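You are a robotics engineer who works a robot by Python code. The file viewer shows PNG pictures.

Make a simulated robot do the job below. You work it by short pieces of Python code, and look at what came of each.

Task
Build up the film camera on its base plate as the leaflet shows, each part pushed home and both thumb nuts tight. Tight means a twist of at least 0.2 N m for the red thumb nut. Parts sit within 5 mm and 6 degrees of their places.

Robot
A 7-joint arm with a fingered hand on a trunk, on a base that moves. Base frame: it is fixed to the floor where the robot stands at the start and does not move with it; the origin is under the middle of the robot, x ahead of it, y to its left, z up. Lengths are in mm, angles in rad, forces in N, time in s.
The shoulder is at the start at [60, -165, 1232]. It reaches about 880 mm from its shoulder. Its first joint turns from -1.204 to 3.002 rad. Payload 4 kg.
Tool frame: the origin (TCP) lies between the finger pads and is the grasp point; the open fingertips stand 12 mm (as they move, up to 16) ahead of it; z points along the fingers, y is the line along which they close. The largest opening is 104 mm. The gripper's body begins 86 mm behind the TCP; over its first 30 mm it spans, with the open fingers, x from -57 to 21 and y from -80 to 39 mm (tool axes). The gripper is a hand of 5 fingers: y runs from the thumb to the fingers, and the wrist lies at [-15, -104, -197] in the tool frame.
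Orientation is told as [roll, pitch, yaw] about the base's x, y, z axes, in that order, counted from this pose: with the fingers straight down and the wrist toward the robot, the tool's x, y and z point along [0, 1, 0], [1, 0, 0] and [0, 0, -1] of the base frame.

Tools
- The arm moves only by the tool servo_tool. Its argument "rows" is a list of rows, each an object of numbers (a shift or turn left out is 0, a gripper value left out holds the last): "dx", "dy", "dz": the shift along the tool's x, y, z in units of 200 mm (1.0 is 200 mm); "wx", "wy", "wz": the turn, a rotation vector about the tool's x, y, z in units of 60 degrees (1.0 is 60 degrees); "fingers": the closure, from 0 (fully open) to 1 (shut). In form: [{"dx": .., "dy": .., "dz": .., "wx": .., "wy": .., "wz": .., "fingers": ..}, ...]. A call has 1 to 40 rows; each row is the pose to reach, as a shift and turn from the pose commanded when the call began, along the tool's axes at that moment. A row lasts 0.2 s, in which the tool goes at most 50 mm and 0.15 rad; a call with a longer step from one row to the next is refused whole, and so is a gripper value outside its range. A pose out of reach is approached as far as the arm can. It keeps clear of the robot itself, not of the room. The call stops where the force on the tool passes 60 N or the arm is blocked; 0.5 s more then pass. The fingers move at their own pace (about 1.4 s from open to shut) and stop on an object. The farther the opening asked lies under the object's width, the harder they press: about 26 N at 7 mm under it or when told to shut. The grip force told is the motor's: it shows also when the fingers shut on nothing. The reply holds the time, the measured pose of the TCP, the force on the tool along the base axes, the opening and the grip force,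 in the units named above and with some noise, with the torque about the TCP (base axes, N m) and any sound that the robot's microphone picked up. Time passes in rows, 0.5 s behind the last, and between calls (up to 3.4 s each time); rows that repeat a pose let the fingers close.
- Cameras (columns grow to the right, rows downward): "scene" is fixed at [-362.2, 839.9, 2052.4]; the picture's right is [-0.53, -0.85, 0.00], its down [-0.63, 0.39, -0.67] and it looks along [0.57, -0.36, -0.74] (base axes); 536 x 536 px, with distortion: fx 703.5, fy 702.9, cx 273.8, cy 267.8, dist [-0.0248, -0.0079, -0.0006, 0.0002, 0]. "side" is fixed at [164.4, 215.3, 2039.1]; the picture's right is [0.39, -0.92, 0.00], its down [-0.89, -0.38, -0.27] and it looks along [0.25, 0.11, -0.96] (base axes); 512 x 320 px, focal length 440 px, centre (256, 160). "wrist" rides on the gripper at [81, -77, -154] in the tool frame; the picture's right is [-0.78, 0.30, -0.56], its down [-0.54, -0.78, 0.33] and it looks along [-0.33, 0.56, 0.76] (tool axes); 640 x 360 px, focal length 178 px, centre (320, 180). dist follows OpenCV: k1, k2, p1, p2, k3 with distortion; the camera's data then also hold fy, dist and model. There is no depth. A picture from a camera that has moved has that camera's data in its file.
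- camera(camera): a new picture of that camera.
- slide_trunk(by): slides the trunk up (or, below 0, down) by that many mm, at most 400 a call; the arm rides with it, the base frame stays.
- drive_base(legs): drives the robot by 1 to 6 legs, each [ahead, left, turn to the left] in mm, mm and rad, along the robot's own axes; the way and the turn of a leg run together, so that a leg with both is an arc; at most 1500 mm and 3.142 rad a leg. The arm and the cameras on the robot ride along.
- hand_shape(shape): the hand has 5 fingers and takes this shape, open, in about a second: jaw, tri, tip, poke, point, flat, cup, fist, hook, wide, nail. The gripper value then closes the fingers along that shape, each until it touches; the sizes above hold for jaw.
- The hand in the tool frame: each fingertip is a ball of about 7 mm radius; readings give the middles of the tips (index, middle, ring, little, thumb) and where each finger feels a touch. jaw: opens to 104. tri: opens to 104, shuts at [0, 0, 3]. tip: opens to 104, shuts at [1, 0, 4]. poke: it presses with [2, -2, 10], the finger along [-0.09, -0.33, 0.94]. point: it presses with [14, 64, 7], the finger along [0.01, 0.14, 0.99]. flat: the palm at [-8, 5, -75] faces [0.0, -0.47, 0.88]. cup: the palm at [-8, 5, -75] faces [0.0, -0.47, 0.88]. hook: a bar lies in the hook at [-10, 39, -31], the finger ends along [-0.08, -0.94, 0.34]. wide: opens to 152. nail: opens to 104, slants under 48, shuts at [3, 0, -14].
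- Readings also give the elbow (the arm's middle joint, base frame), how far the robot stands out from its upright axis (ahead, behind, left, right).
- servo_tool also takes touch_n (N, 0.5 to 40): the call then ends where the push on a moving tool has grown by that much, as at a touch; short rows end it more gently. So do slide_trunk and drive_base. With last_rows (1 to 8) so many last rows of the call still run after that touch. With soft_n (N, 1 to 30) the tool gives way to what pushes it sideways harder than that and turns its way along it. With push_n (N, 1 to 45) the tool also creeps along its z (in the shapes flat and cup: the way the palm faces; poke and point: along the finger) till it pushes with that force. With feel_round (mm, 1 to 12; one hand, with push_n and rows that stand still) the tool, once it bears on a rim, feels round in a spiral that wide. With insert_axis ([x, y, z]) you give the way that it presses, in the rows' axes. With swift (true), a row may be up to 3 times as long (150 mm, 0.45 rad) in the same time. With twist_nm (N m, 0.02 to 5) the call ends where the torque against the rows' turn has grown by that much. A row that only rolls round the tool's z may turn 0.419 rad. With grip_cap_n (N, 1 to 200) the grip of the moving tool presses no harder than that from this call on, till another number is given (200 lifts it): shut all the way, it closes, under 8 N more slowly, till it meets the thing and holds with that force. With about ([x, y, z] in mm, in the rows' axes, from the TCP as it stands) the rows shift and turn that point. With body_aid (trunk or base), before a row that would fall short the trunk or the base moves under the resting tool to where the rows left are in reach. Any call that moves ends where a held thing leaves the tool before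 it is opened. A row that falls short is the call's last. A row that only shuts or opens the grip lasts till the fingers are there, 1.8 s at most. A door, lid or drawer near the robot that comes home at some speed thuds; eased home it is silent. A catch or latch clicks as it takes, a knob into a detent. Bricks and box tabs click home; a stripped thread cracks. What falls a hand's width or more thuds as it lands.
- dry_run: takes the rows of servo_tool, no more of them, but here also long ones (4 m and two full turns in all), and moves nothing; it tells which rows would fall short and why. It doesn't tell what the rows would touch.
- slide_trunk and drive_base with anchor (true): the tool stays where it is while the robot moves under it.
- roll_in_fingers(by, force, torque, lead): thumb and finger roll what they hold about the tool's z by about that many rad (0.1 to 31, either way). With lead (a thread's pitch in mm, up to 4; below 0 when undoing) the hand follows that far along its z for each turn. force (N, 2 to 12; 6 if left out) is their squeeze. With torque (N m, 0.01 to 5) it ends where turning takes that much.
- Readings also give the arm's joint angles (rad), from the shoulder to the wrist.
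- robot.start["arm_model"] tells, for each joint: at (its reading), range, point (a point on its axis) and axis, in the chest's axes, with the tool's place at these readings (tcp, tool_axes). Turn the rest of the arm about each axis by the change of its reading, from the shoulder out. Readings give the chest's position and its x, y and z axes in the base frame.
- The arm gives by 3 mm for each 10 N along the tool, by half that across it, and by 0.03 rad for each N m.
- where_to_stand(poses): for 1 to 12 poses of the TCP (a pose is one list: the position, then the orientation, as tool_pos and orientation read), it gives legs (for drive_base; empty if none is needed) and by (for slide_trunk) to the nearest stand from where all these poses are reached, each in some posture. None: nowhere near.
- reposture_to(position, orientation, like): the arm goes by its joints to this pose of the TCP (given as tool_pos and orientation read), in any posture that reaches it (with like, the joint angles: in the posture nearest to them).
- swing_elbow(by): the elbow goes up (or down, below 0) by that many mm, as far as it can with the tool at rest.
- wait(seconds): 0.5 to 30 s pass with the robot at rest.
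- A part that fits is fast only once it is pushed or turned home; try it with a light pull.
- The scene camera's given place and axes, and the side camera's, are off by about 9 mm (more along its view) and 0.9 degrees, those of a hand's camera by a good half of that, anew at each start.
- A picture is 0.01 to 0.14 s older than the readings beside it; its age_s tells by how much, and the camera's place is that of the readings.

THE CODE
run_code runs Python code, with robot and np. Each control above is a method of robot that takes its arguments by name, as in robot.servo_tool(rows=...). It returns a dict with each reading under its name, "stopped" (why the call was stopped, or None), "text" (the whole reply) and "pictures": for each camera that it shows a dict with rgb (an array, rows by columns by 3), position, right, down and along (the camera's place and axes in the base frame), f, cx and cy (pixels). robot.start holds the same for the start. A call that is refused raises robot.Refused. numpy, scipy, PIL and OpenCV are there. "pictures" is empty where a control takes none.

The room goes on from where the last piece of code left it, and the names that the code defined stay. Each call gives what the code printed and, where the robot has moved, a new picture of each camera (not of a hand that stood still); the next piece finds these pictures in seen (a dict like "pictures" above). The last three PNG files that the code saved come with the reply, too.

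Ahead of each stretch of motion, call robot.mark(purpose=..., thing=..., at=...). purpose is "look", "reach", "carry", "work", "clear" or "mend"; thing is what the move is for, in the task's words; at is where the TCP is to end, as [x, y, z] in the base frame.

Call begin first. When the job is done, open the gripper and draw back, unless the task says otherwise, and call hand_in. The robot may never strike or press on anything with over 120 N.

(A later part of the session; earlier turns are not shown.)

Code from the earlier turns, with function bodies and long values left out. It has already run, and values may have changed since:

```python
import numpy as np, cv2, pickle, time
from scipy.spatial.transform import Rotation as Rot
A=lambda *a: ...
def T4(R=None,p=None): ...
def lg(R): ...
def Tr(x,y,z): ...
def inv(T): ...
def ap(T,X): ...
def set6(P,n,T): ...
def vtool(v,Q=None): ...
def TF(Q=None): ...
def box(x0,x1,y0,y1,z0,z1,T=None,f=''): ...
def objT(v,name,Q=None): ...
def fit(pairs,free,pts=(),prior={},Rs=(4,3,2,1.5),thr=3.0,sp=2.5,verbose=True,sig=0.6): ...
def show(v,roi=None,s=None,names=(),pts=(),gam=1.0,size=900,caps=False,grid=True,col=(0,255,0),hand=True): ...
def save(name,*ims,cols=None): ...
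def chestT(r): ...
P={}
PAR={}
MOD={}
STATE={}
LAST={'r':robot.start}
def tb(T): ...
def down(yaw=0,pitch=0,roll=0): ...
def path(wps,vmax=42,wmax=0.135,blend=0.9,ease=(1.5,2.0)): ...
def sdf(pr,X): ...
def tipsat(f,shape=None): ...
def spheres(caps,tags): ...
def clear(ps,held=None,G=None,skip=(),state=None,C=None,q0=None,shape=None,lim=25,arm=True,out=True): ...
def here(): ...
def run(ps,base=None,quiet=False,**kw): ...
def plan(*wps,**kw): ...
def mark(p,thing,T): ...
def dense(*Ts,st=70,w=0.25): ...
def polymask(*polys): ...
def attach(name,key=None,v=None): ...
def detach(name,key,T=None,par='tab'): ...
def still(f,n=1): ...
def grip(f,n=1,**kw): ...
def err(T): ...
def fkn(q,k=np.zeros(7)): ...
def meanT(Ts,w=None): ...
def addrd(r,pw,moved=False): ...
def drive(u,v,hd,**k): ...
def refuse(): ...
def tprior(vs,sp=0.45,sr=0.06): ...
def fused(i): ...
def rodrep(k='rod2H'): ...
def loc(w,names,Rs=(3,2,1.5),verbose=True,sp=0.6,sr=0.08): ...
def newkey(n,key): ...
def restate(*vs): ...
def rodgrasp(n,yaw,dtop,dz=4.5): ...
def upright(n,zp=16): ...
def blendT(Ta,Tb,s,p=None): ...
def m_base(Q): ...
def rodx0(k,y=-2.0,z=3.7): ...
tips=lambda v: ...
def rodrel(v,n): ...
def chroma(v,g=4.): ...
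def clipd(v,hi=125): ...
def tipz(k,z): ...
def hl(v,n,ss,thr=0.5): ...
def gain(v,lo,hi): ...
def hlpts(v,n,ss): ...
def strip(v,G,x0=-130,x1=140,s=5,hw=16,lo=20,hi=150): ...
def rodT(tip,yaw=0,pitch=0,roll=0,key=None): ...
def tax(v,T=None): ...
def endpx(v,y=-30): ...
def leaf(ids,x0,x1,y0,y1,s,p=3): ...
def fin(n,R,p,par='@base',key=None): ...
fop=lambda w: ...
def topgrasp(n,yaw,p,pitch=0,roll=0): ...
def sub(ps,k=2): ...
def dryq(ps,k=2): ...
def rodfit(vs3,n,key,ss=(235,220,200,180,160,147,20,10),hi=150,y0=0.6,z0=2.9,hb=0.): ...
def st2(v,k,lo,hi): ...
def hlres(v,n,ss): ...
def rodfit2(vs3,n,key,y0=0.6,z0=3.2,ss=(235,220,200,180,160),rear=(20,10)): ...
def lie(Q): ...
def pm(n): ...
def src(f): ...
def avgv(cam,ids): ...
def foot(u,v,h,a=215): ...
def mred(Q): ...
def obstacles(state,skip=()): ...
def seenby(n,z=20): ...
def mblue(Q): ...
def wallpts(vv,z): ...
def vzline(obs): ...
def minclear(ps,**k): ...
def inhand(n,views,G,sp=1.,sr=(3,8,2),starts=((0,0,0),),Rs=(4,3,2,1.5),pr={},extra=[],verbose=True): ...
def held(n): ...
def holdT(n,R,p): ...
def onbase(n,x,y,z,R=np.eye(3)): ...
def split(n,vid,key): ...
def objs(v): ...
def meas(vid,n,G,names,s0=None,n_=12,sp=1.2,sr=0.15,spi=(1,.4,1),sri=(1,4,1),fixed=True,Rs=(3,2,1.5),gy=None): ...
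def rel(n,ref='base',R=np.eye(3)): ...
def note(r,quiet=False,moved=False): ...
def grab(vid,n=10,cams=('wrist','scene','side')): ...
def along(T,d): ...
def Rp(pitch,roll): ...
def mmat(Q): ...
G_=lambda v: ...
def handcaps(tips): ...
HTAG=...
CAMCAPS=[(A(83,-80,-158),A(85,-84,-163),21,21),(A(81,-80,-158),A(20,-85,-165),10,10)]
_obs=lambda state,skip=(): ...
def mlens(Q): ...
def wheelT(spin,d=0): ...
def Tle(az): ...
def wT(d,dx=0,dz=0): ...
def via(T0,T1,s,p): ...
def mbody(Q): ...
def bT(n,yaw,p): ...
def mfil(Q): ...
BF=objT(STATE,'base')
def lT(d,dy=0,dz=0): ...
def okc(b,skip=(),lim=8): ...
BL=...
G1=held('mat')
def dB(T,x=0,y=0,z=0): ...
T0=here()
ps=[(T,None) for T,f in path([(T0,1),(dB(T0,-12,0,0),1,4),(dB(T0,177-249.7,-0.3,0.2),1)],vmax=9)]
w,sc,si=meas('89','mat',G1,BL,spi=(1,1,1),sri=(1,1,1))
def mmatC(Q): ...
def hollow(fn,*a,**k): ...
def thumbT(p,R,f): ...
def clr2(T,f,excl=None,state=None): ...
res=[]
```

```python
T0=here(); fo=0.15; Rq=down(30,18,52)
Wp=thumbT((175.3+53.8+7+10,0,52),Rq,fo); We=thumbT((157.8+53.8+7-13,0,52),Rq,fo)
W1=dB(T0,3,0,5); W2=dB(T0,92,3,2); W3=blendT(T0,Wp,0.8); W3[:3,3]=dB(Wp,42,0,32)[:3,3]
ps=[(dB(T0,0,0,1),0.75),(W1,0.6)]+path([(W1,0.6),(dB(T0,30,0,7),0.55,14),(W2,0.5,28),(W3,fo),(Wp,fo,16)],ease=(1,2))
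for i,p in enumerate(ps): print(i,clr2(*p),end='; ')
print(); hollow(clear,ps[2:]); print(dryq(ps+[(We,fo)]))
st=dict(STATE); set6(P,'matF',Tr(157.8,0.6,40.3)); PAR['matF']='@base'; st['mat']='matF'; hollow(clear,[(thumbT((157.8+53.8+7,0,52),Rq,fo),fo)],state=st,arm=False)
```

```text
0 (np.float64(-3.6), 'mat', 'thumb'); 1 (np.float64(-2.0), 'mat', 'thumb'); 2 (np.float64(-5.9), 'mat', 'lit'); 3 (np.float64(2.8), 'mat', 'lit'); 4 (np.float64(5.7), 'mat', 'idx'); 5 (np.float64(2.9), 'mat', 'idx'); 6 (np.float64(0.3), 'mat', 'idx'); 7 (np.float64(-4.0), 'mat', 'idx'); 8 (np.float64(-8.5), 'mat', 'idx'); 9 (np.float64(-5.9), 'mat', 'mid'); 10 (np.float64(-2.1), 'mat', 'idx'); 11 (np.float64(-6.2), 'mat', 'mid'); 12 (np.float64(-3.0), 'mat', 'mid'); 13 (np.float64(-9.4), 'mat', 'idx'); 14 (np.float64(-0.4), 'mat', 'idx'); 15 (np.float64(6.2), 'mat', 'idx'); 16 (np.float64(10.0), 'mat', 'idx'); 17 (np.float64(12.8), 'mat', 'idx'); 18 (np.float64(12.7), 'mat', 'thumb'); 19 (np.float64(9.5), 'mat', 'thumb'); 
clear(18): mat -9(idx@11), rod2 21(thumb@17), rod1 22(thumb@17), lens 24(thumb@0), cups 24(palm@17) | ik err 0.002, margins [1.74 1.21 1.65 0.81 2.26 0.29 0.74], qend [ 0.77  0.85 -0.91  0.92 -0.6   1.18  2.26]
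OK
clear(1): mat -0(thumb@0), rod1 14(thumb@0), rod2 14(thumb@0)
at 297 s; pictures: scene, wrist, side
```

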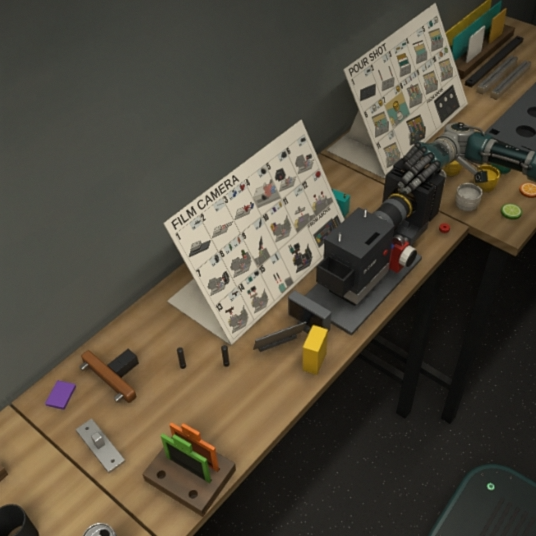

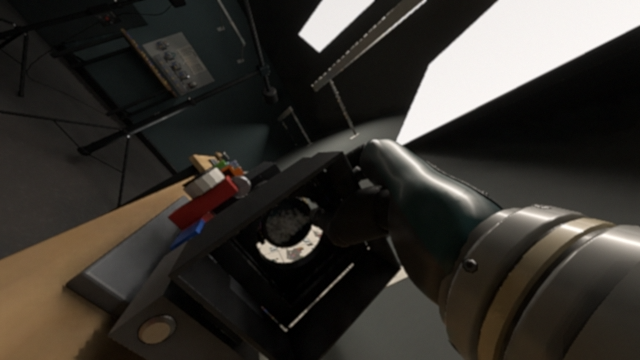

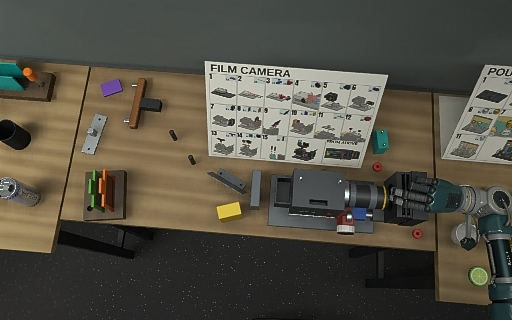

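```python
import inspect
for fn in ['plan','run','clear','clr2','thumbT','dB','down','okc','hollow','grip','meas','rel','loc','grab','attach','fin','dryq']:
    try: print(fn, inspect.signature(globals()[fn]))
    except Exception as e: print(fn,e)
T0=here(); print(np.round(T0,3)); print(LAST['f'])
print(np.round(TF(),3))
```

```text
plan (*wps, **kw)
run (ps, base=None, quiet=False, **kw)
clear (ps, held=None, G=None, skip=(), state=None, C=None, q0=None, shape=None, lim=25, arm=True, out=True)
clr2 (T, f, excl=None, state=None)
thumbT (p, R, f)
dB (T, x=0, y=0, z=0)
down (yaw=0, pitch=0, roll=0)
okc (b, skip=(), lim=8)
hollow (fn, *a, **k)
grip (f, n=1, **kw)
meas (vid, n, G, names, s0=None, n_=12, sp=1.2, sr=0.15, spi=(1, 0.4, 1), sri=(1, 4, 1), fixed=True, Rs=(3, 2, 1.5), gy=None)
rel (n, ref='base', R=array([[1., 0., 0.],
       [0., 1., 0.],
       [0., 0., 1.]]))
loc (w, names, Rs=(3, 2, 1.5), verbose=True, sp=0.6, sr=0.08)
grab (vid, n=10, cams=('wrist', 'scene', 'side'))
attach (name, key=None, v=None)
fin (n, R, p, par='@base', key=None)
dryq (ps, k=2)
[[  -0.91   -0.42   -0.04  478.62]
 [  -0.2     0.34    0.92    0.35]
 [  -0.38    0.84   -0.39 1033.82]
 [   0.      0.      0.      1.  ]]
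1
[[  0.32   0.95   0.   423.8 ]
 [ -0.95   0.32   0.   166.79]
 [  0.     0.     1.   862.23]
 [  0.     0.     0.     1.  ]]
at 297 s; pictures: none, as the robot has not moved
```

```python
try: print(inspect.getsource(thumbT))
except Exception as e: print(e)
print('down(0)',np.round(down(0,0,0),2))
Rq=down(30,18,52); fo=0.15
Wp=thumbT((175.3+53.8+7+10,0,52),Rq,fo); We=thumbT((157.8+53.8+7-13,0,52),Rq,fo)
print(np.round(Wp,2)); print(np.round(inv(TF())@Wp,2)); print(np.round(inv(TF())@T0,2))
print(np.round(BF,2))
print(np.round(inv(BF)@T0,2))
print(clr2(T0,1.0)); print(clr2(Wp,fo))
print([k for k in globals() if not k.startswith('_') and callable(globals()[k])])
```

```text
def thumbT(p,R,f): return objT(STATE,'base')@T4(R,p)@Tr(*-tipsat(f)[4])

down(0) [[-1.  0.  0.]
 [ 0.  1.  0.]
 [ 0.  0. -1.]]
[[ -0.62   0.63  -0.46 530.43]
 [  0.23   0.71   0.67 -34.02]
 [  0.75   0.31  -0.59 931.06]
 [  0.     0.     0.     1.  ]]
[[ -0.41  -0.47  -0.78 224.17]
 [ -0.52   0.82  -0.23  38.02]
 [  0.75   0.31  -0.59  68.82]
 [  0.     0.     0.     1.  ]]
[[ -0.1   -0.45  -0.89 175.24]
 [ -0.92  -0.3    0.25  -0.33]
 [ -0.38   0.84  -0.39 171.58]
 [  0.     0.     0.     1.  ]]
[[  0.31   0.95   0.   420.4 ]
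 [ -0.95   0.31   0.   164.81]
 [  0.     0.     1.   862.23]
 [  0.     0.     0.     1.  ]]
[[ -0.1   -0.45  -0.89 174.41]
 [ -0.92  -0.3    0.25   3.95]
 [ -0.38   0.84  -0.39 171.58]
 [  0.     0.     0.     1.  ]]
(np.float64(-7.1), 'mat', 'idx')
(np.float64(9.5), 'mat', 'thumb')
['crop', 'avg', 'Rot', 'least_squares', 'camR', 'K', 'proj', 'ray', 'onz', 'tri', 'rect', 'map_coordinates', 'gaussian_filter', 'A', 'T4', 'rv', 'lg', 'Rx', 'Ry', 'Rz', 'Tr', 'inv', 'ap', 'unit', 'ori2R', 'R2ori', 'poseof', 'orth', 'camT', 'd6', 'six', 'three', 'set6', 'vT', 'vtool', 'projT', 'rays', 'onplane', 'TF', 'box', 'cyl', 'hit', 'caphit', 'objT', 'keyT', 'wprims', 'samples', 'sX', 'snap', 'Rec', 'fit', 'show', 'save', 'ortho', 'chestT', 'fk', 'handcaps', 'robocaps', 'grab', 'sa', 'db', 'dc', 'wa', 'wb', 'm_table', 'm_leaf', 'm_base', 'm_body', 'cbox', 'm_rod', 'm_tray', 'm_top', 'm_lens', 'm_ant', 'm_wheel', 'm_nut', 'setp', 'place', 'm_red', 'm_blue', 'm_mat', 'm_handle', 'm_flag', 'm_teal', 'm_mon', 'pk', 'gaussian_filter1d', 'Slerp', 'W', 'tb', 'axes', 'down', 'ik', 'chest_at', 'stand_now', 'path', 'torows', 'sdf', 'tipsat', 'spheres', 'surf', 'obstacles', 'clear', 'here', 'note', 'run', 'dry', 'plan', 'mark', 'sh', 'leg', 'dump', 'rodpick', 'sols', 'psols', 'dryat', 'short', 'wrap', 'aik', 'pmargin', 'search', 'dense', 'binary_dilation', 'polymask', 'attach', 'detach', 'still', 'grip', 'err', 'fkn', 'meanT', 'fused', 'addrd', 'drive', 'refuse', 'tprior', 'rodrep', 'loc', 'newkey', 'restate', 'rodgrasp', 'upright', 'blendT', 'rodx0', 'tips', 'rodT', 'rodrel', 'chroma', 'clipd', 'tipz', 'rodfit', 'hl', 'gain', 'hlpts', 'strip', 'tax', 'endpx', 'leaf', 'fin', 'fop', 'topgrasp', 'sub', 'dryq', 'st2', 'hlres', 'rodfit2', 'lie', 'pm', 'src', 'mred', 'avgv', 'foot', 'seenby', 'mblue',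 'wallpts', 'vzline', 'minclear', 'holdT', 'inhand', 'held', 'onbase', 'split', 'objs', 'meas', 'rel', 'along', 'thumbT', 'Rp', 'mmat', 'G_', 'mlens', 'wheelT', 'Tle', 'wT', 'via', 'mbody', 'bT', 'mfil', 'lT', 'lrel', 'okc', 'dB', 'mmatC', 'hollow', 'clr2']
at 297 s; pictures: none, as the robot has not moved
```

```python
clr2.ob=hollow(obstacles,STATE)
T0=here()
W0=dB(T0,0,0,3); W1=dB(T0,18,0,6)
for (xw,zw,x3,z3) in [(125,4,60,35),(135,6,70,35),(130,8,75,45),(120,6,65,55)]:
    W2=dB(T0,xw,3,zw); W3=dB(Wp,x3,0,z3)
    ps=plan((W0,0.75),(W1,0.55),(W2,0.5),(W3,0.3),(Wp,fo),vmax=22,blend=20)
    print((xw,zw,x3,z3),len(ps),[clr2(T,f)[0] for T,f in ps])
print([clr2(T,f)[1:] for T,f in ps])
pm('mat')
```

```text
(125, 4, 60, 35) 22 [np.float64(-9.0), np.float64(-11.5), np.float64(-10.1), np.float64(-9.0), np.float64(-8.2), np.float64(-7.6), np.float64(-8.0), np.float64(-6.3), np.float64(-1.6), np.float64(2.9), np.float64(6.6), np.float64(6.1), np.float64(2.6), np.float64(-0.3), np.float64(-2.2), np.float64(-8.8), np.float64(-4.9), np.float64(0.3), np.float64(5.3), np.float64(10.8), np.float64(11.8), np.float64(9.5)]
(135, 6, 70, 35) 23 [np.float64(-9.1), np.float64(-11.6), np.float64(-10.3), np.float64(-9.2), np.float64(-7.6), np.float64(-8.0), np.float64(-8.0), np.float64(-3.8), np.float64(2.1), np.float64(6.8), np.float64(10.5), np.float64(13.8), np.float64(11.8), np.float64(9.0), np.float64(5.4), np.float64(-2.5), np.float64(-8.8), np.float64(-3.6), np.float64(1.3), np.float64(6.0), np.float64(10.9), np.float64(12.0), np.float64(9.5)]
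(130, 8, 75, 45) 23 [np.float64(-9.0), np.float64(-11.6), np.float64(-11.0), np.float64(-8.2), np.float64(-8.4), np.float64(-8.4), np.float64(-8.1), np.float64(-4.7), np.float64(1.0), np.float64(5.3), np.float64(8.7), np.float64(11.5), np.float64(11.1), np.float64(8.8), np.float64(4.1), np.float64(-3.5), np.float64(-7.3), np.float64(-2.4), np.float64(2.3), np.float64(6.6), np.float64(11.2), np.float64(12.0), np.float64(9.5)]
(120, 6, 65, 55) 22 [np.float64(-8.9), np.float64(-11.4), np.float64(-11.3), np.float64(-7.8), np.float64(-8.9), np.float64(-7.9), np.float64(-7.5), np.float64(-8.1), np.float64(-4.3), np.float64(-0.9), np.float64(2.3), np.float64(4.3), np.float64(2.0), np.float64(0.1), np.float64(-4.9), np.float64(-8.1), np.float64(-2.9), np.float64(1.9), np.float64(6.4), np.float64(11.3), np.float64(11.8), np.float64(9.5)]
[('mat', 'idx'), ('mat', 'idx'), ('mat', 'idx'), ('mat', 'idx'), ('mat', 'idx'), ('mat', 'idx'), ('mat', 'idx'), ('mat', 'idx'), ('mat', 'idx'), ('mat', 'idx'), ('mat', 'idx'), ('mat', 'mid'), ('mat', 'mid'), ('mat', 'mid'), ('mat', 'idx'), ('mat', 'idx'), ('mat', 'idx'), ('mat', 'idx'), ('mat', 'idx'), ('mat', 'idx'), ('mat', 'thumb'), ('mat', 'thumb')]
mat mat1 [176.1  -3.7  40.3] [ 0.   0.  -0.1]
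   box [  0.   33.  -52.3  52.3  42.7 143.6] 
   box [ 33.   69.5 -55.4  55.4  40.8 146. ] 
   box [-22.   53.8 -44.9  44.9   0.   24.2] 
   cyl [ 55.4 -32.4 153. ] z [0. 0. 1.] [2.4 2.4 7. ] s
   cyl [ 55.4  32.4 153. ] z [0. 0. 1.] [2.4 2.4 7. ] s
   box [ 11.9  18.6 -47.4  47.4 143.6 143.6] 
   box [ 22.9  29.6 -47.4  47.4 143.6 143.6] 
   cyl [-22.  -30.   11.8] z [1. 0. 0.] [7.9 7.9 0. ] s
   cyl [ 53.8 -30.   11.8] z [1. 0. 0.] [7.9 7.9 0. ] s
   cyl [-22.   30.   11.8] z [1. 0. 0.] [7.9 7.9 0. ] s
   cyl [53.8 30.  11.8] z [1. 0. 0.] [7.9 7.9 0. ] s
at 297 s; pictures: none, as the robot has not moved
```

```python
w,sc,si=grab('90',6)
save('a.png',show(G_(w),s=2.0))
save('b.png',show(sc,'mat',size=700,names=[]),show(si,'mat',size=700,names=[]))
Bi=inv(objT(STATE,'mat'))
for f in (1,0.75,0.55,0.3):
    print(f,np.round(ap(Bi@here(),tipsat(f)),1).tolist())
print(LAST.keys())
r=LAST.get('r')
for k,M,h,f in mmatC(P):
    print(k,np.round(np.c_[M[:3,3]-h,M[:3,3]+h].ravel(),1))
```

```text
Traceback (most recent call last):
  File "code188", line 3, in <module>
    save('a.png',show(G_(w),s=2.0))
                 ~~~~^^^^^^^^^^^^^
cv2.error: OpenCV(4.12.0) :-1: error: (-5:Bad argument) in function 'line'
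> Overload resolution failed:
>  - Can't parse 'pt1'. Sequence item with index 0 has a wrong type
>  - Can't parse 'pt1'. Sequence item with index 0 has a wrong type
at 297 s; pictures: none, as the robot has not moved
```

```python
save('a.png',show(G_(w),s=2))
save('b.png',show(sc,'mat',size=700,names=[]),show(si,'mat',size=700,names=[]))
Bi=inv(objT(STATE,'mat'))
for f in (1,0.75,0.55,0.3):
    print(f,np.round(ap(Bi@here(),tipsat(f)),1).tolist())
print(LAST.keys())
for k,M,h,f in mmatC(P):
    print(k,np.round(np.c_[M[:3,3]-h,M[:3,3]+h].ravel(),1))
```

```text
1 [[-8.4, -5.0, 132.6], [-6.7, 10.8, 139.1], [51.7, 15.6, 155.8], [57.1, 26.5, 159.8], [0.1, 6.5, 123.4]]
0.75 [[-14.0, -8.7, 143.2], [-12.7, 7.0, 150.1], [51.7, 15.6, 155.8], [57.1, 26.5, 159.8], [6.1, 10.1, 112.9]]
0.55 [[-18.4, -11.7, 151.6], [-17.5, 3.9, 158.9], [51.7, 15.6, 155.8], [57.1, 26.5, 159.8], [11.0, 13.1, 104.5]]
0.3 [[-24.0, -15.4, 162.1], [-23.5, 0.0, 169.9], [51.7, 15.6, 155.8], [57.1, 26.5, 159.8], [17.0, 16.7, 94.0]]
dict_keys(['r', 'T', 'f', 'he', 'cmd', 'stand', 'rod', 'usetips', 'raw'])
box [ 33.   69.5 -55.4  55.4  40.8  43.8]
box [ 33.   69.5 -55.4  55.4 143.  146. ]
box [ 33.   69.5 -55.4 -52.4  40.8 146. ]
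box [ 33.   69.5  52.4  55.4  40.8 146. ]
box [  0.  33. -52.  52.  42.  51.]
box [  0.  33. -52.  52. 136. 144.]
box [  0.  33. -52. -46.  42. 144.]
box [  0.  33.  46.  52.  42. 144.]
box [  0.  12. -52.  52.  42.  64.]
box [  0.  12. -52.  52. 130. 144.]
box [  0.  12. -52. -28.  42. 144.]
box [  0.  12.  28.  52.  42. 144.]
box [-22.   53.8 -45.   45.    0.   24.2]
box [  0.  45. -20.  20.  24.  42.]
cyl [ 53.   57.8 -34.8 -30.  146.  160. ]
cyl [ 53.   57.8  30.   34.8 146.  160. ]
at 297 s; pictures: a.png, b.png
```

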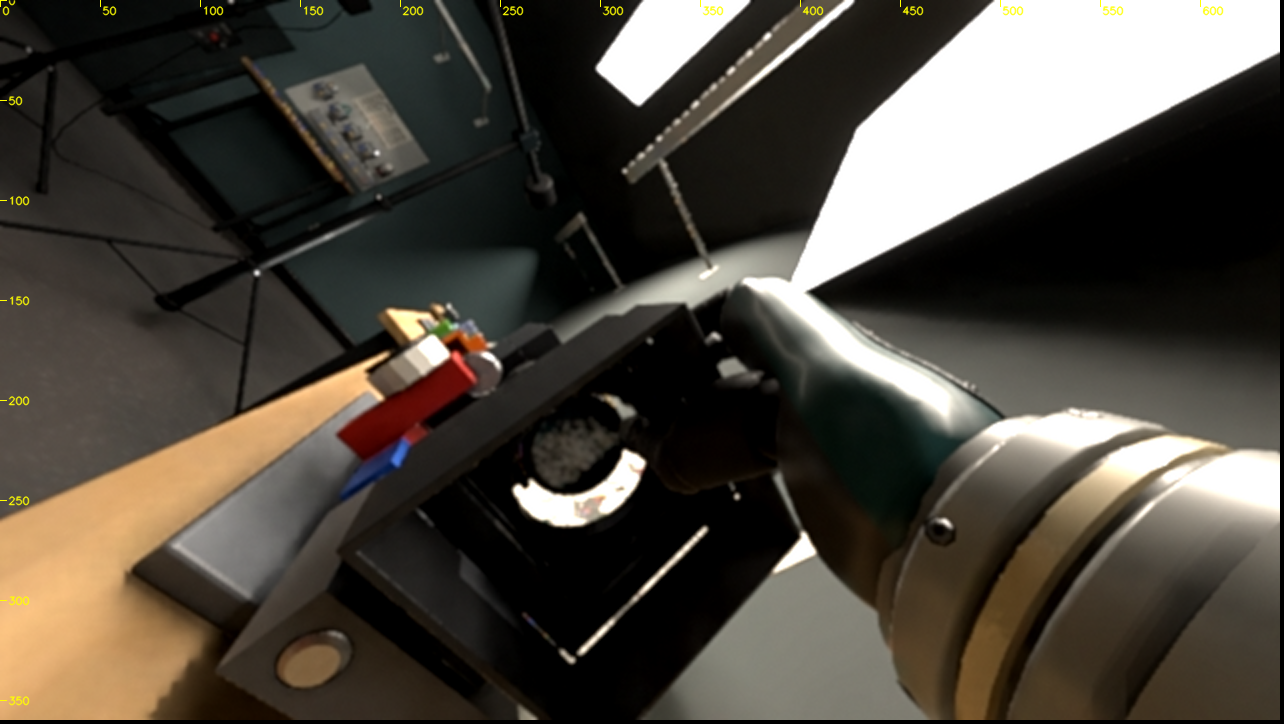

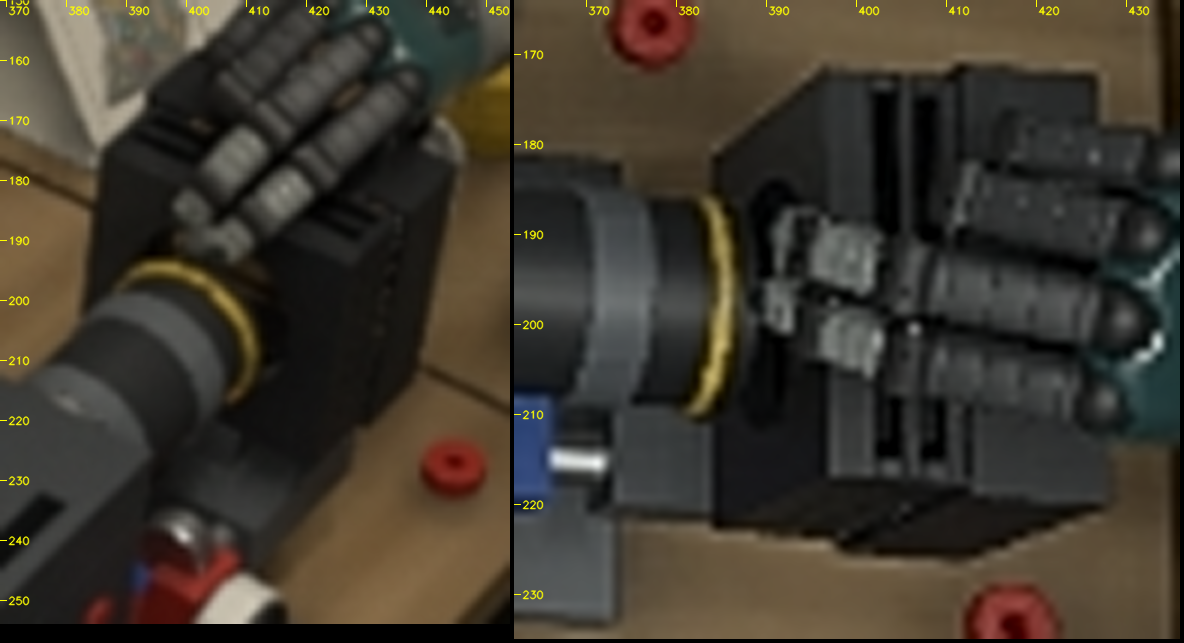

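```python
T0=here()
W0=dB(T0,0,0,2); W1=dB(T0,10,0,7)
rng=np.random.default_rng(0); res=[]
for i in range(160):
    xw=rng.uniform(105,145); zw=rng.uniform(4,14); yw=rng.uniform(-5,15)
    x3=rng.uniform(25,80); z3=rng.uniform(0,35); y3=rng.uniform(-10,15); f2=rng.uniform(.3,.5); f3=rng.uniform(.1,.3)
    W2=dB(T0,xw,yw,zw); W3=dB(Wp,x3,y3,z3)
    ps=plan((W0,0.62),(W1,0.42),(W2,f2),(W3,f3),(Wp,fo),vmax=22,blend=20)
    c=[clr2(T,f)[0] for T,f in ps]
    xs=[(inv(objT(STATE,'base'))@T)[0,3] for T,f in ps]
    k=int(np.argmax(np.array(xs)>174+85))
    res.append((min(min(c[k:]),8)-0.15*len(ps),len(ps),(xw,yw,zw,x3,y3,z3,f2,f3),c,k))
res.sort(key=lambda r:-r[0])
for r in res[:3]: print(round(r[0],1),r[1],np.round(r[2],2),r[4],np.array(r[3]))
```

```text
-7.8 21 [109.6   13.55  11.29  78.24  11.59   0.51   0.5    0.29] 7 [ -8.9 -11.4  -9.8  -8.7  -8.9  -7.6  -9.1  -2.2   4.    3.2   4.5   4.2  -0.6  -4.7  -2.    2.3   6.1   9.3  12.4  12.2   9.5]
-8.9 22 [138.2   14.13   9.24  64.41  13.56  31.92   0.46   0.12] 6 [ -9.3 -10.7 -10.4  -8.6  -7.2  -5.9  -5.6  -3.2   1.8   5.    7.4   8.6   5.6  -0.1  -4.8  -0.7   3.6   7.2  10.2  13.1  12.2   9.5]
-9.4 23 [129.62  14.94   7.84  78.95   6.26  23.99   0.44   0.18] 7 [ -8.9 -11.4 -11.3  -7.9  -8.6  -8.5  -8.6  -5.9   0.1   5.1   9.5  10.5  10.4   5.9   1.2  -3.4  -0.9   3.1   6.5   9.6  12.7  12.2   9.5]
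at 297 s; pictures: none, as the robot has not moved
```

```python
print(np.round(ap(inv(objT(STATE,'mat'))@Wp,tipsat(fo)),1))
res=[]
for i in range(220):
    xw=rng.uniform(105,145); zw=rng.uniform(6,14); yw=rng.uniform(0,25)
    x3=rng.uniform(65,105); z3=rng.uniform(0,35); y3=rng.uniform(0,25); f2=rng.uniform(.35,.55); f3=rng.uniform(.1,.35)
    W2=dB(T0,xw,yw,zw); W3=dB(Wp,x3,y3,z3)
    ps=plan((W0,0.62),(W1,0.42),(W2,f2),(W3,f3),(Wp,fo),vmax=22,blend=20)
    c=[clr2(T,f)[0] for T,f in ps]
    k=9
    res.append((min(min(c[k:]),7)-0.3*len(ps),len(ps),(xw,yw,zw,x3,y3,z3,f2,f3),c,k))
res.sort(key=lambda r:-r[0])
for r in res[:3]: print(round(r[0],1),r[1],np.round(r[2],2),r[4],np.array(r[3]))
```

```text
[[ 18.3  77.7  47.6]
 [ 24.   88.1  35. ]
 [103.   61.6  38.2]
 [111.8  66.8  30.6]
 [ 70.8  -0.6  11.7]]
0.1 23 [110.87  12.63  12.96 103.25  23.69  31.14   0.39   0.31] 9 [ -8.8 -11.6 -11.2  -8.   -8.8  -8.   -8.4  -5.9   1.    7.3  12.5  11.9  11.6  10.6   9.3   8.2   8.5  10.7  12.4  13.5  14.4  12.5   9.5]
0.1 23 [121.    15.29   7.16 101.99  23.68   8.45   0.45   0.28] 9 [ -9.1 -10.9 -10.6  -8.6  -8.6  -7.7  -6.5   1.4   8.7  12.   15.6  15.3  14.5  12.8  10.6   8.6   8.   10.1  12.   13.3  14.2  12.6   9.5]
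0.1 23 [126.15  24.06   7.11  92.93  24.03  12.41   0.37   0.21] 9 [ -9.  -11.7 -10.7  -8.9  -7.6  -7.6  -8.1  -3.6   3.3   8.8  12.1  11.3  10.8   9.7   8.7   8.3   9.5  11.8  13.3  14.2  14.8  12.5   9.5]
at 297 s; pictures: none, as the robot has not moved
```

```python
T0=here()
W0=dB(T0,0,0,1.5); W1=dB(T0,6,0,7)
W2=dB(T0,121,15,9); W3=dB(Wp,100,23,10)
mark('clear','matte box',W2)
ps=[(T0,0.85),(dB(T0,0,0,0.5),0.7),(dB(T0,0,0,2),0.55),(dB(T0,2,0,4.5),0.42),(W1,0.42)]
r=run(ps,grip_cap_n=200)
print(r['text'][:900])
w,sc,si=grab('91',6)
save('b.png',show(sc,'mat',size=700,names=['mat']),show(si,'mat',size=700,names=['mat']))
```

```text
t 299.1 stop:None | tcp [181.3   0.3 178.2] F [ 0.2 -0.9 -0.9] M [0.04 0.02 0.01] open 58.0 grip 0.2 
t: 299.1
tool_pos: [480.6, -6.1, 1040.3]
orientation: [-0.769, -0.995, 2.471]
force: [-0.8, -0.5, -0.9]
ft_torque: [0.03, -0.03, 0.01]
opening: 58.0
grasp_force: 0.2
shape: tri
fingertips: [[9.0, 36.8, 4.4], [-9.2, 37.2, 3.5], [-25.2, -7.3, -55.7], [-36.8, -7.9, -61.5], [-0.1, -37.9, 1.6]]
joint angles: [0.586, 0.805, -0.518, 1.145, -0.452, 1.511, 1.086]
elbow: [239.8, -316.0, 1075.4]
joints allow a turn about the tool's z of: [1.92, -4.189]
trunk travel left (down, up): [-761.0, 149.0]
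robot x, y, heading: [-93.8, -13.5, 0.361]
stands out: [577.0, 240.0, 240.0, 483.0]
chest position: [-92.1, -16.6, 1266.0]
chest axes: [[0.9366, 0.3504, -0.0022], [-0.3504, 0.9366, 0.0034], [0.0033, -0.0024, 1.0]]
at 299 s; pictures: scene, wrist, side, b.png
```

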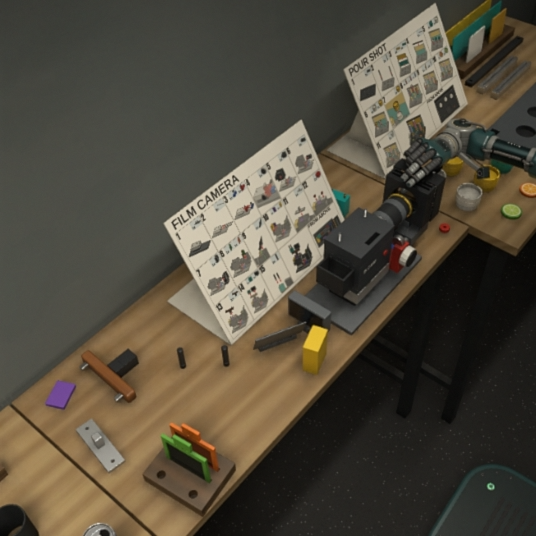

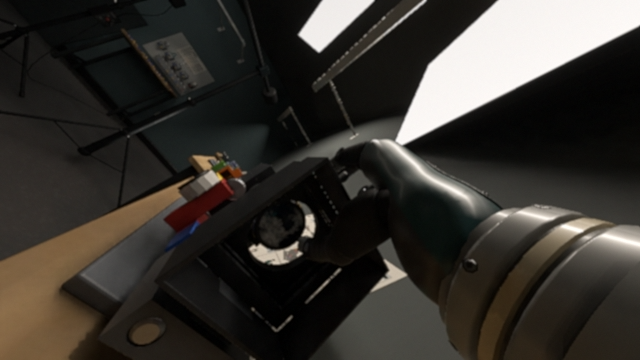

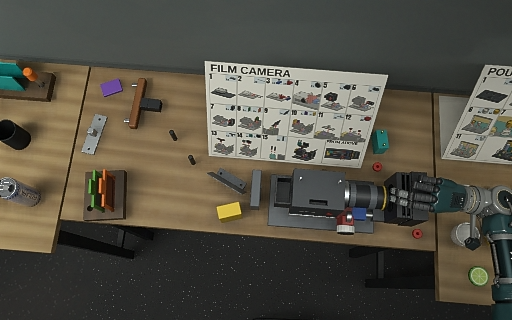

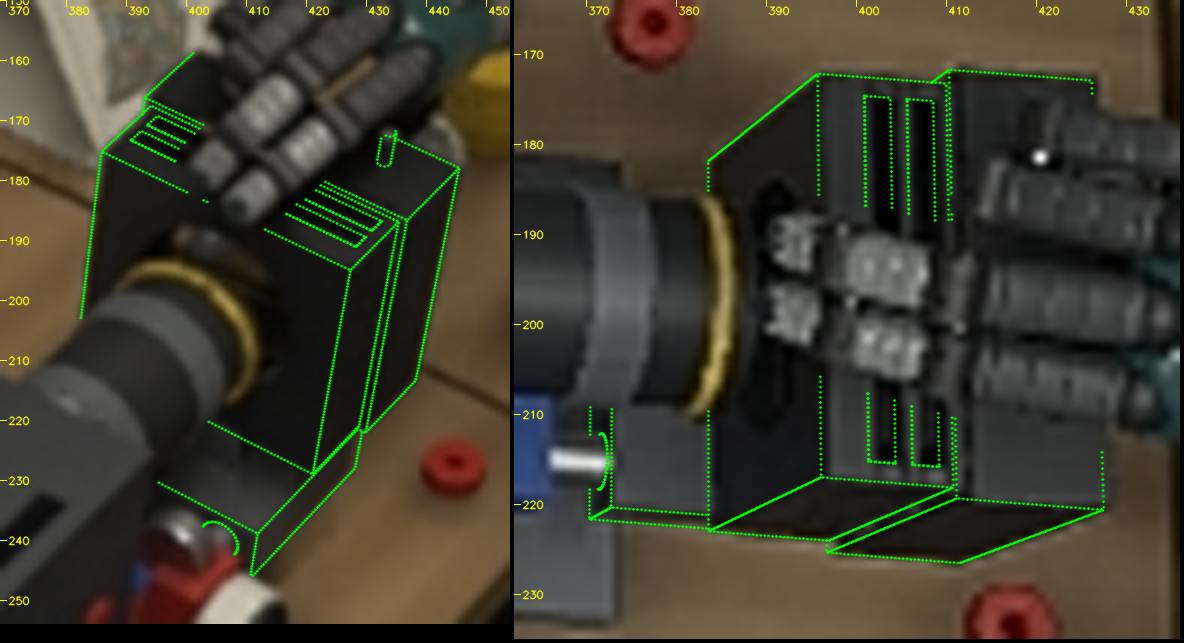

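```python
print(np.round(ap(inv(objT(STATE,'mat'))@here(),np.array(r['fingertips'])),1))
ps=plan((W2,0.42),(W3,0.25),(Wp,fo),vmax=24,blend=20)
print(len(ps),np.array([clr2(T,f)[0] for T,f in ps]))
b=hollow(clear,ps,skip=('mat',)); s_=dryq(ps); print(s_)
if s_=='OK' and okc(b,lim=5):
    mark('reach','matte box',Wp); r=run(ps)
    w,sc,si=grab('92',8); loc(w,BL+['mat'])
    print('thumb',np.round(ap(inv(objT(STATE,'mat'))@here(),np.array(r['fingertips'])),1))
    save('a.png',show(G_(w),s=2,names=['mat','base']))
    save('b.png',show(sc,'mat',size=700,names=['mat']),show(si,'mat',size=700,names=['mat']))
```

```text
[[-16.4 -14.1 163.6]
 [-14.    2.3 171.2]
 [ 60.2  15.2 163.1]
 [ 66.7  24.6 169.3]
 [ 21.1  15.7 105.5]]
22 [-6.2  0.5  7.   2.9 -0.2 -4.2 -8.   0.7  9.  13.8 15.  14.5 13.3 11.4  9.4  8.5 10.3 12.2 13.5 14.3 12.7  9.5]
clear(22): rod2 21(thumb@21), rod1 22(thumb@21), cups 24(palm@21) | ik err 0.002, margins [1.75 1.21 1.68 0.59 2.24 0.36 0.74], qend [ 0.76  0.84 -0.89  0.91 -0.63  1.19  2.27]
OK
t 303.8 stop:None | tcp [224.2  37.5  68.3] F [ 0.3 -0.5  0.6] M [ 0.02 -0.02 -0.02] open 89.2 grip 0.2 
loc [ 0.3   0.78  1.29 -0.19 -0.19 -0.05]
thumb [[ 15.1  78.3  48.5]
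 [ 22.5  87.   34.4]
 [103.5  61.6  39.2]
 [113.1  68.5  33.7]
 [ 68.9  -2.   10.2]]
at 304 s; pictures: scene, wrist, side, a.png, b.png
```

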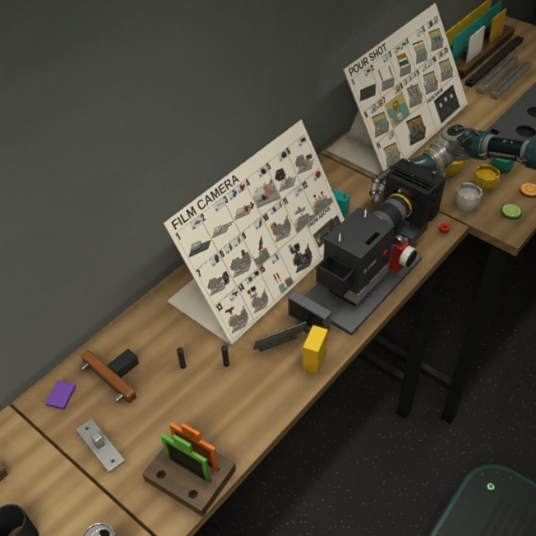

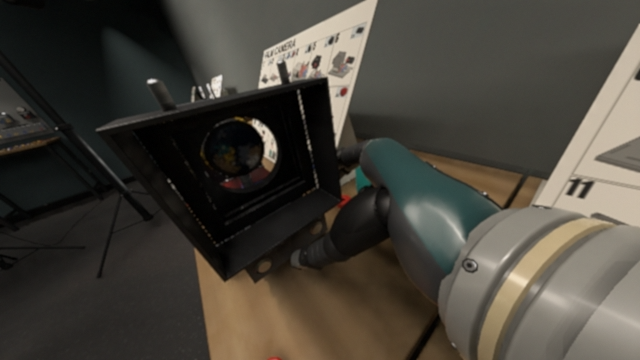

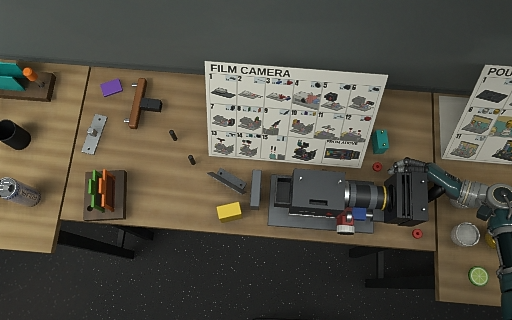

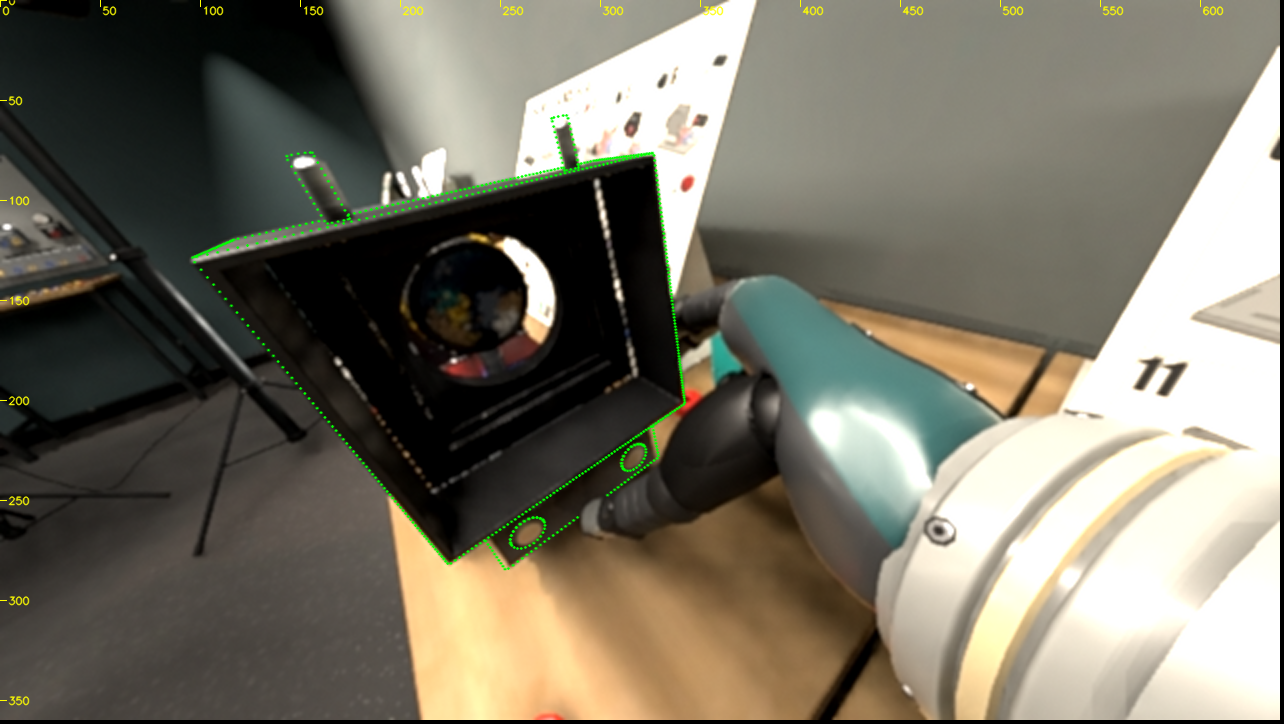

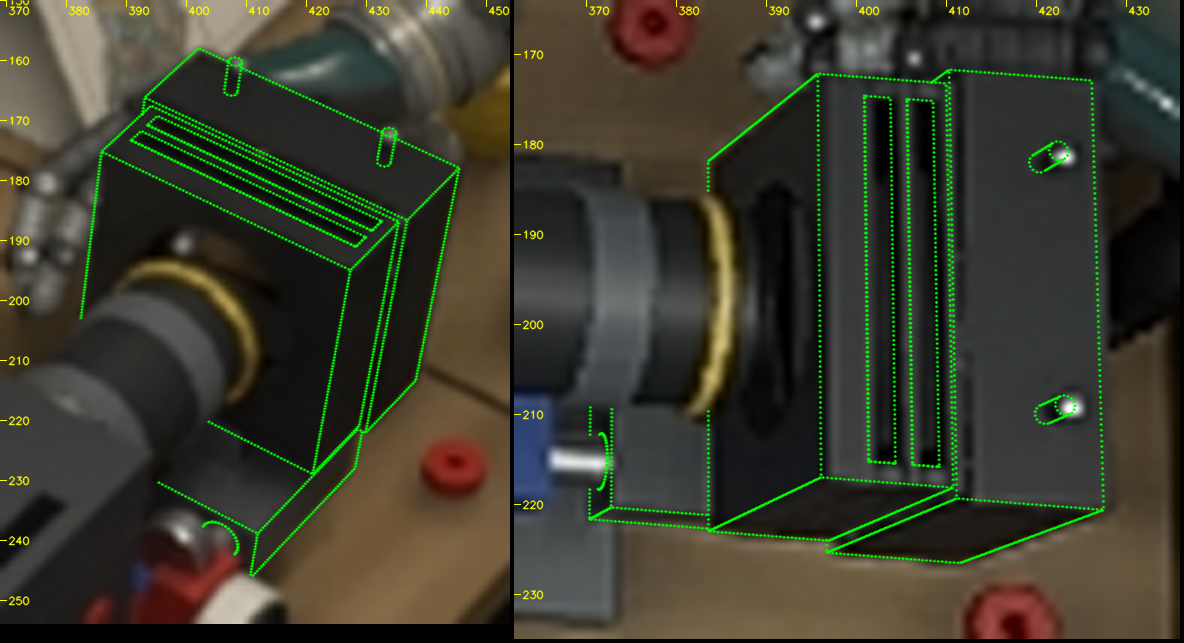

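```python
T0=here(); tp=ap(inv(objT(STATE,'base'))@T0,np.array(r['fingertips'][4])); print(tp)
d=tp[0]-(157.8+53.8+7-11); print(d)
xs=[4,8,12,16,20,23,25.5]+list(np.arange(27.5,d+.1,2))
ps=[(dB(T0,-x,min(1.5,x/4),min(1.2,x/4)),fo) for x in xs]
mark('work','matte box',ps[-1][0]); r=run(ps,touch_n=14)
w,sc,si=grab('93',8)
print('thumb',np.round(ap(inv(objT(STATE,'base'))@here(),np.array(r['fingertips'][4])),1))
fin('mat',np.eye(3),(157.8,0.6,40.3)); restate(w,sc,si)
save('b.png',show(sc,'mat',size=700,names=['mat','blue']),show(si,'mat',size=700,names=['mat','blue']))
```

```text
[244.23  -1.4   50.45]
36.628222135640186
t 306.6 stop:None | tcp [190.1  39.8  69.8] F [5.9 1.5 1.5] M [-0.03 -0.13  0.28] open 88.5 grip 0.1 {'touch': [None, None, None, None, [0.9, -52.1, 7.1]]}
thumb [214.1   0.5  51.5]
at 307 s; pictures: scene, wrist, side, b.png
```

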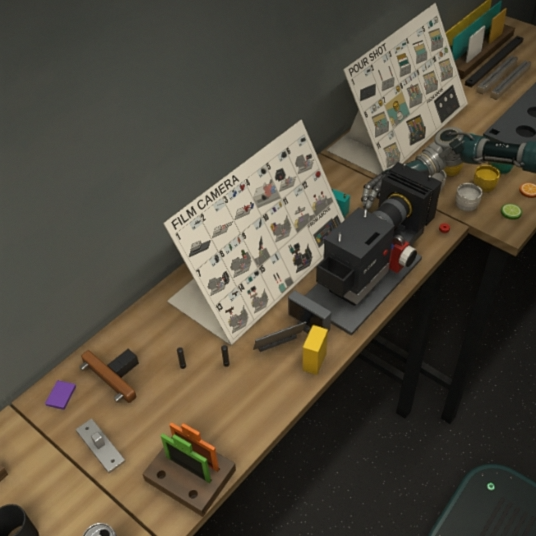

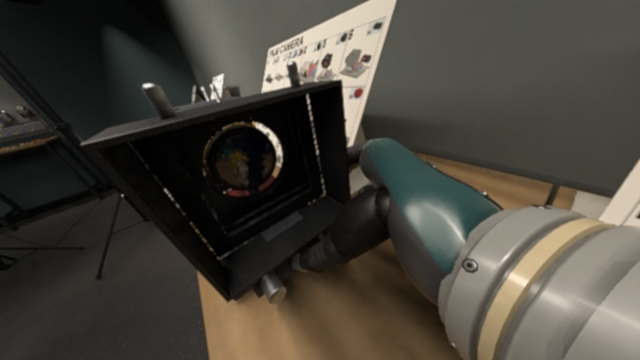

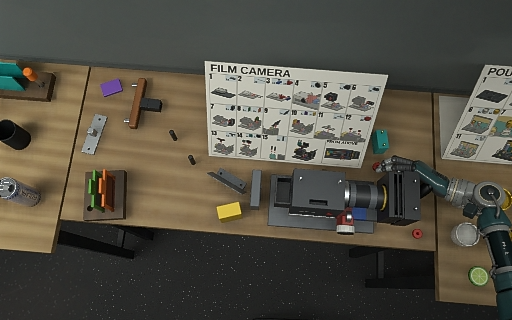

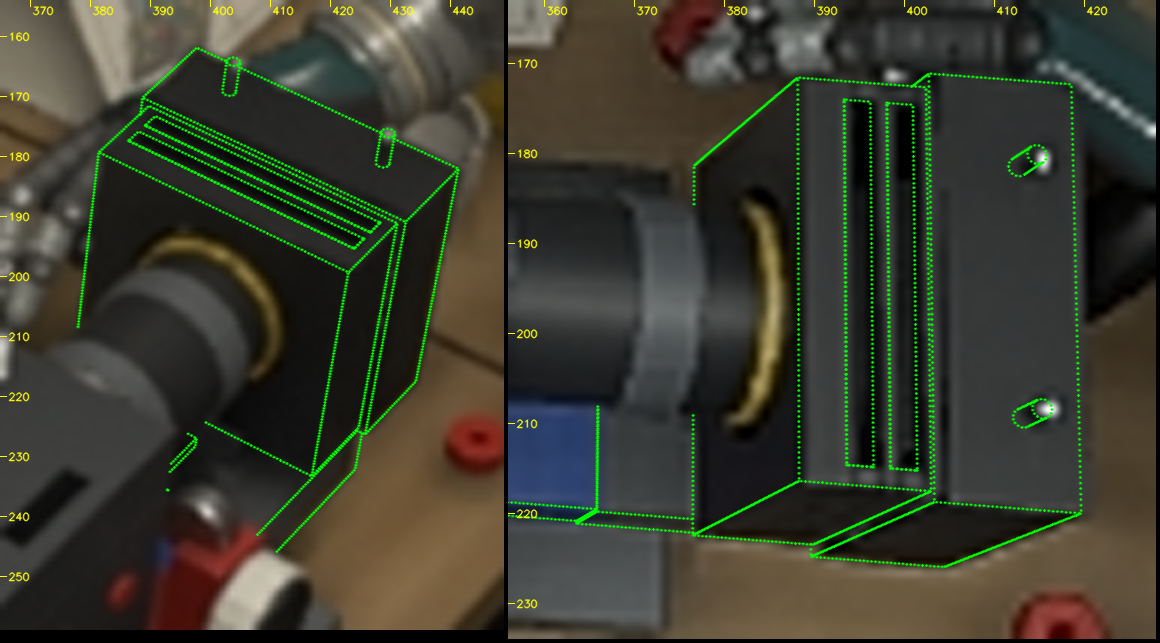

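```python
T0=here()
ps=[(dB(T0,-x,0,0),fo) for x in (1.5,3,4.5,6,7.5,9)]
r=run(ps,touch_n=9)
w,sc,si=grab('94',8); 
t=tprior([w],1.5,0.2); pr=dict(t); pr.update({'matF.x':(157.8,2)})
fit([(w,BL+['mat']),(sc,['mat']),(si,['mat'])],list(pr),prior=pr,Rs=(3,2,1.5),sp=1.8,verbose=False)
print(A(*[P[k] for k in pr])); LAST['T']=vtool(w)
print('thumb',np.round(ap(inv(objT(STATE,'base'))@here(),np.array(r['fingertips'][4])),1))
save('b.png',show(sc,'mat',size=700,names=['mat','blue']),show(si,'mat',size=700,names=['mat','blue']))
```

```text
t 308.6 stop:stopped in row 6: the force on the tool changed by as much as was asked; the commanded pose now lies on the row's line, as far along as the tool got | tcp [191.2  38.7  69. ] F [10.9 -1.6 -1.9] M [ 0.08 -0.16  0.48] open 88.2 grip 0.1 {'touch': [None, None, None, None, [1.1, -49.9, 7.3]], 'stopped in row 6': "the force on the tool changed by as much as was asked; the commanded pose now lies on the row's line, as far along as the tool got"}
[ -0.14  -0.25  -0.62  -0.23  -0.24  -0.21 159.15]
thumb [216.3  -0.2  51.4]
at 309 s; pictures: scene, wrist, side, b.png
```

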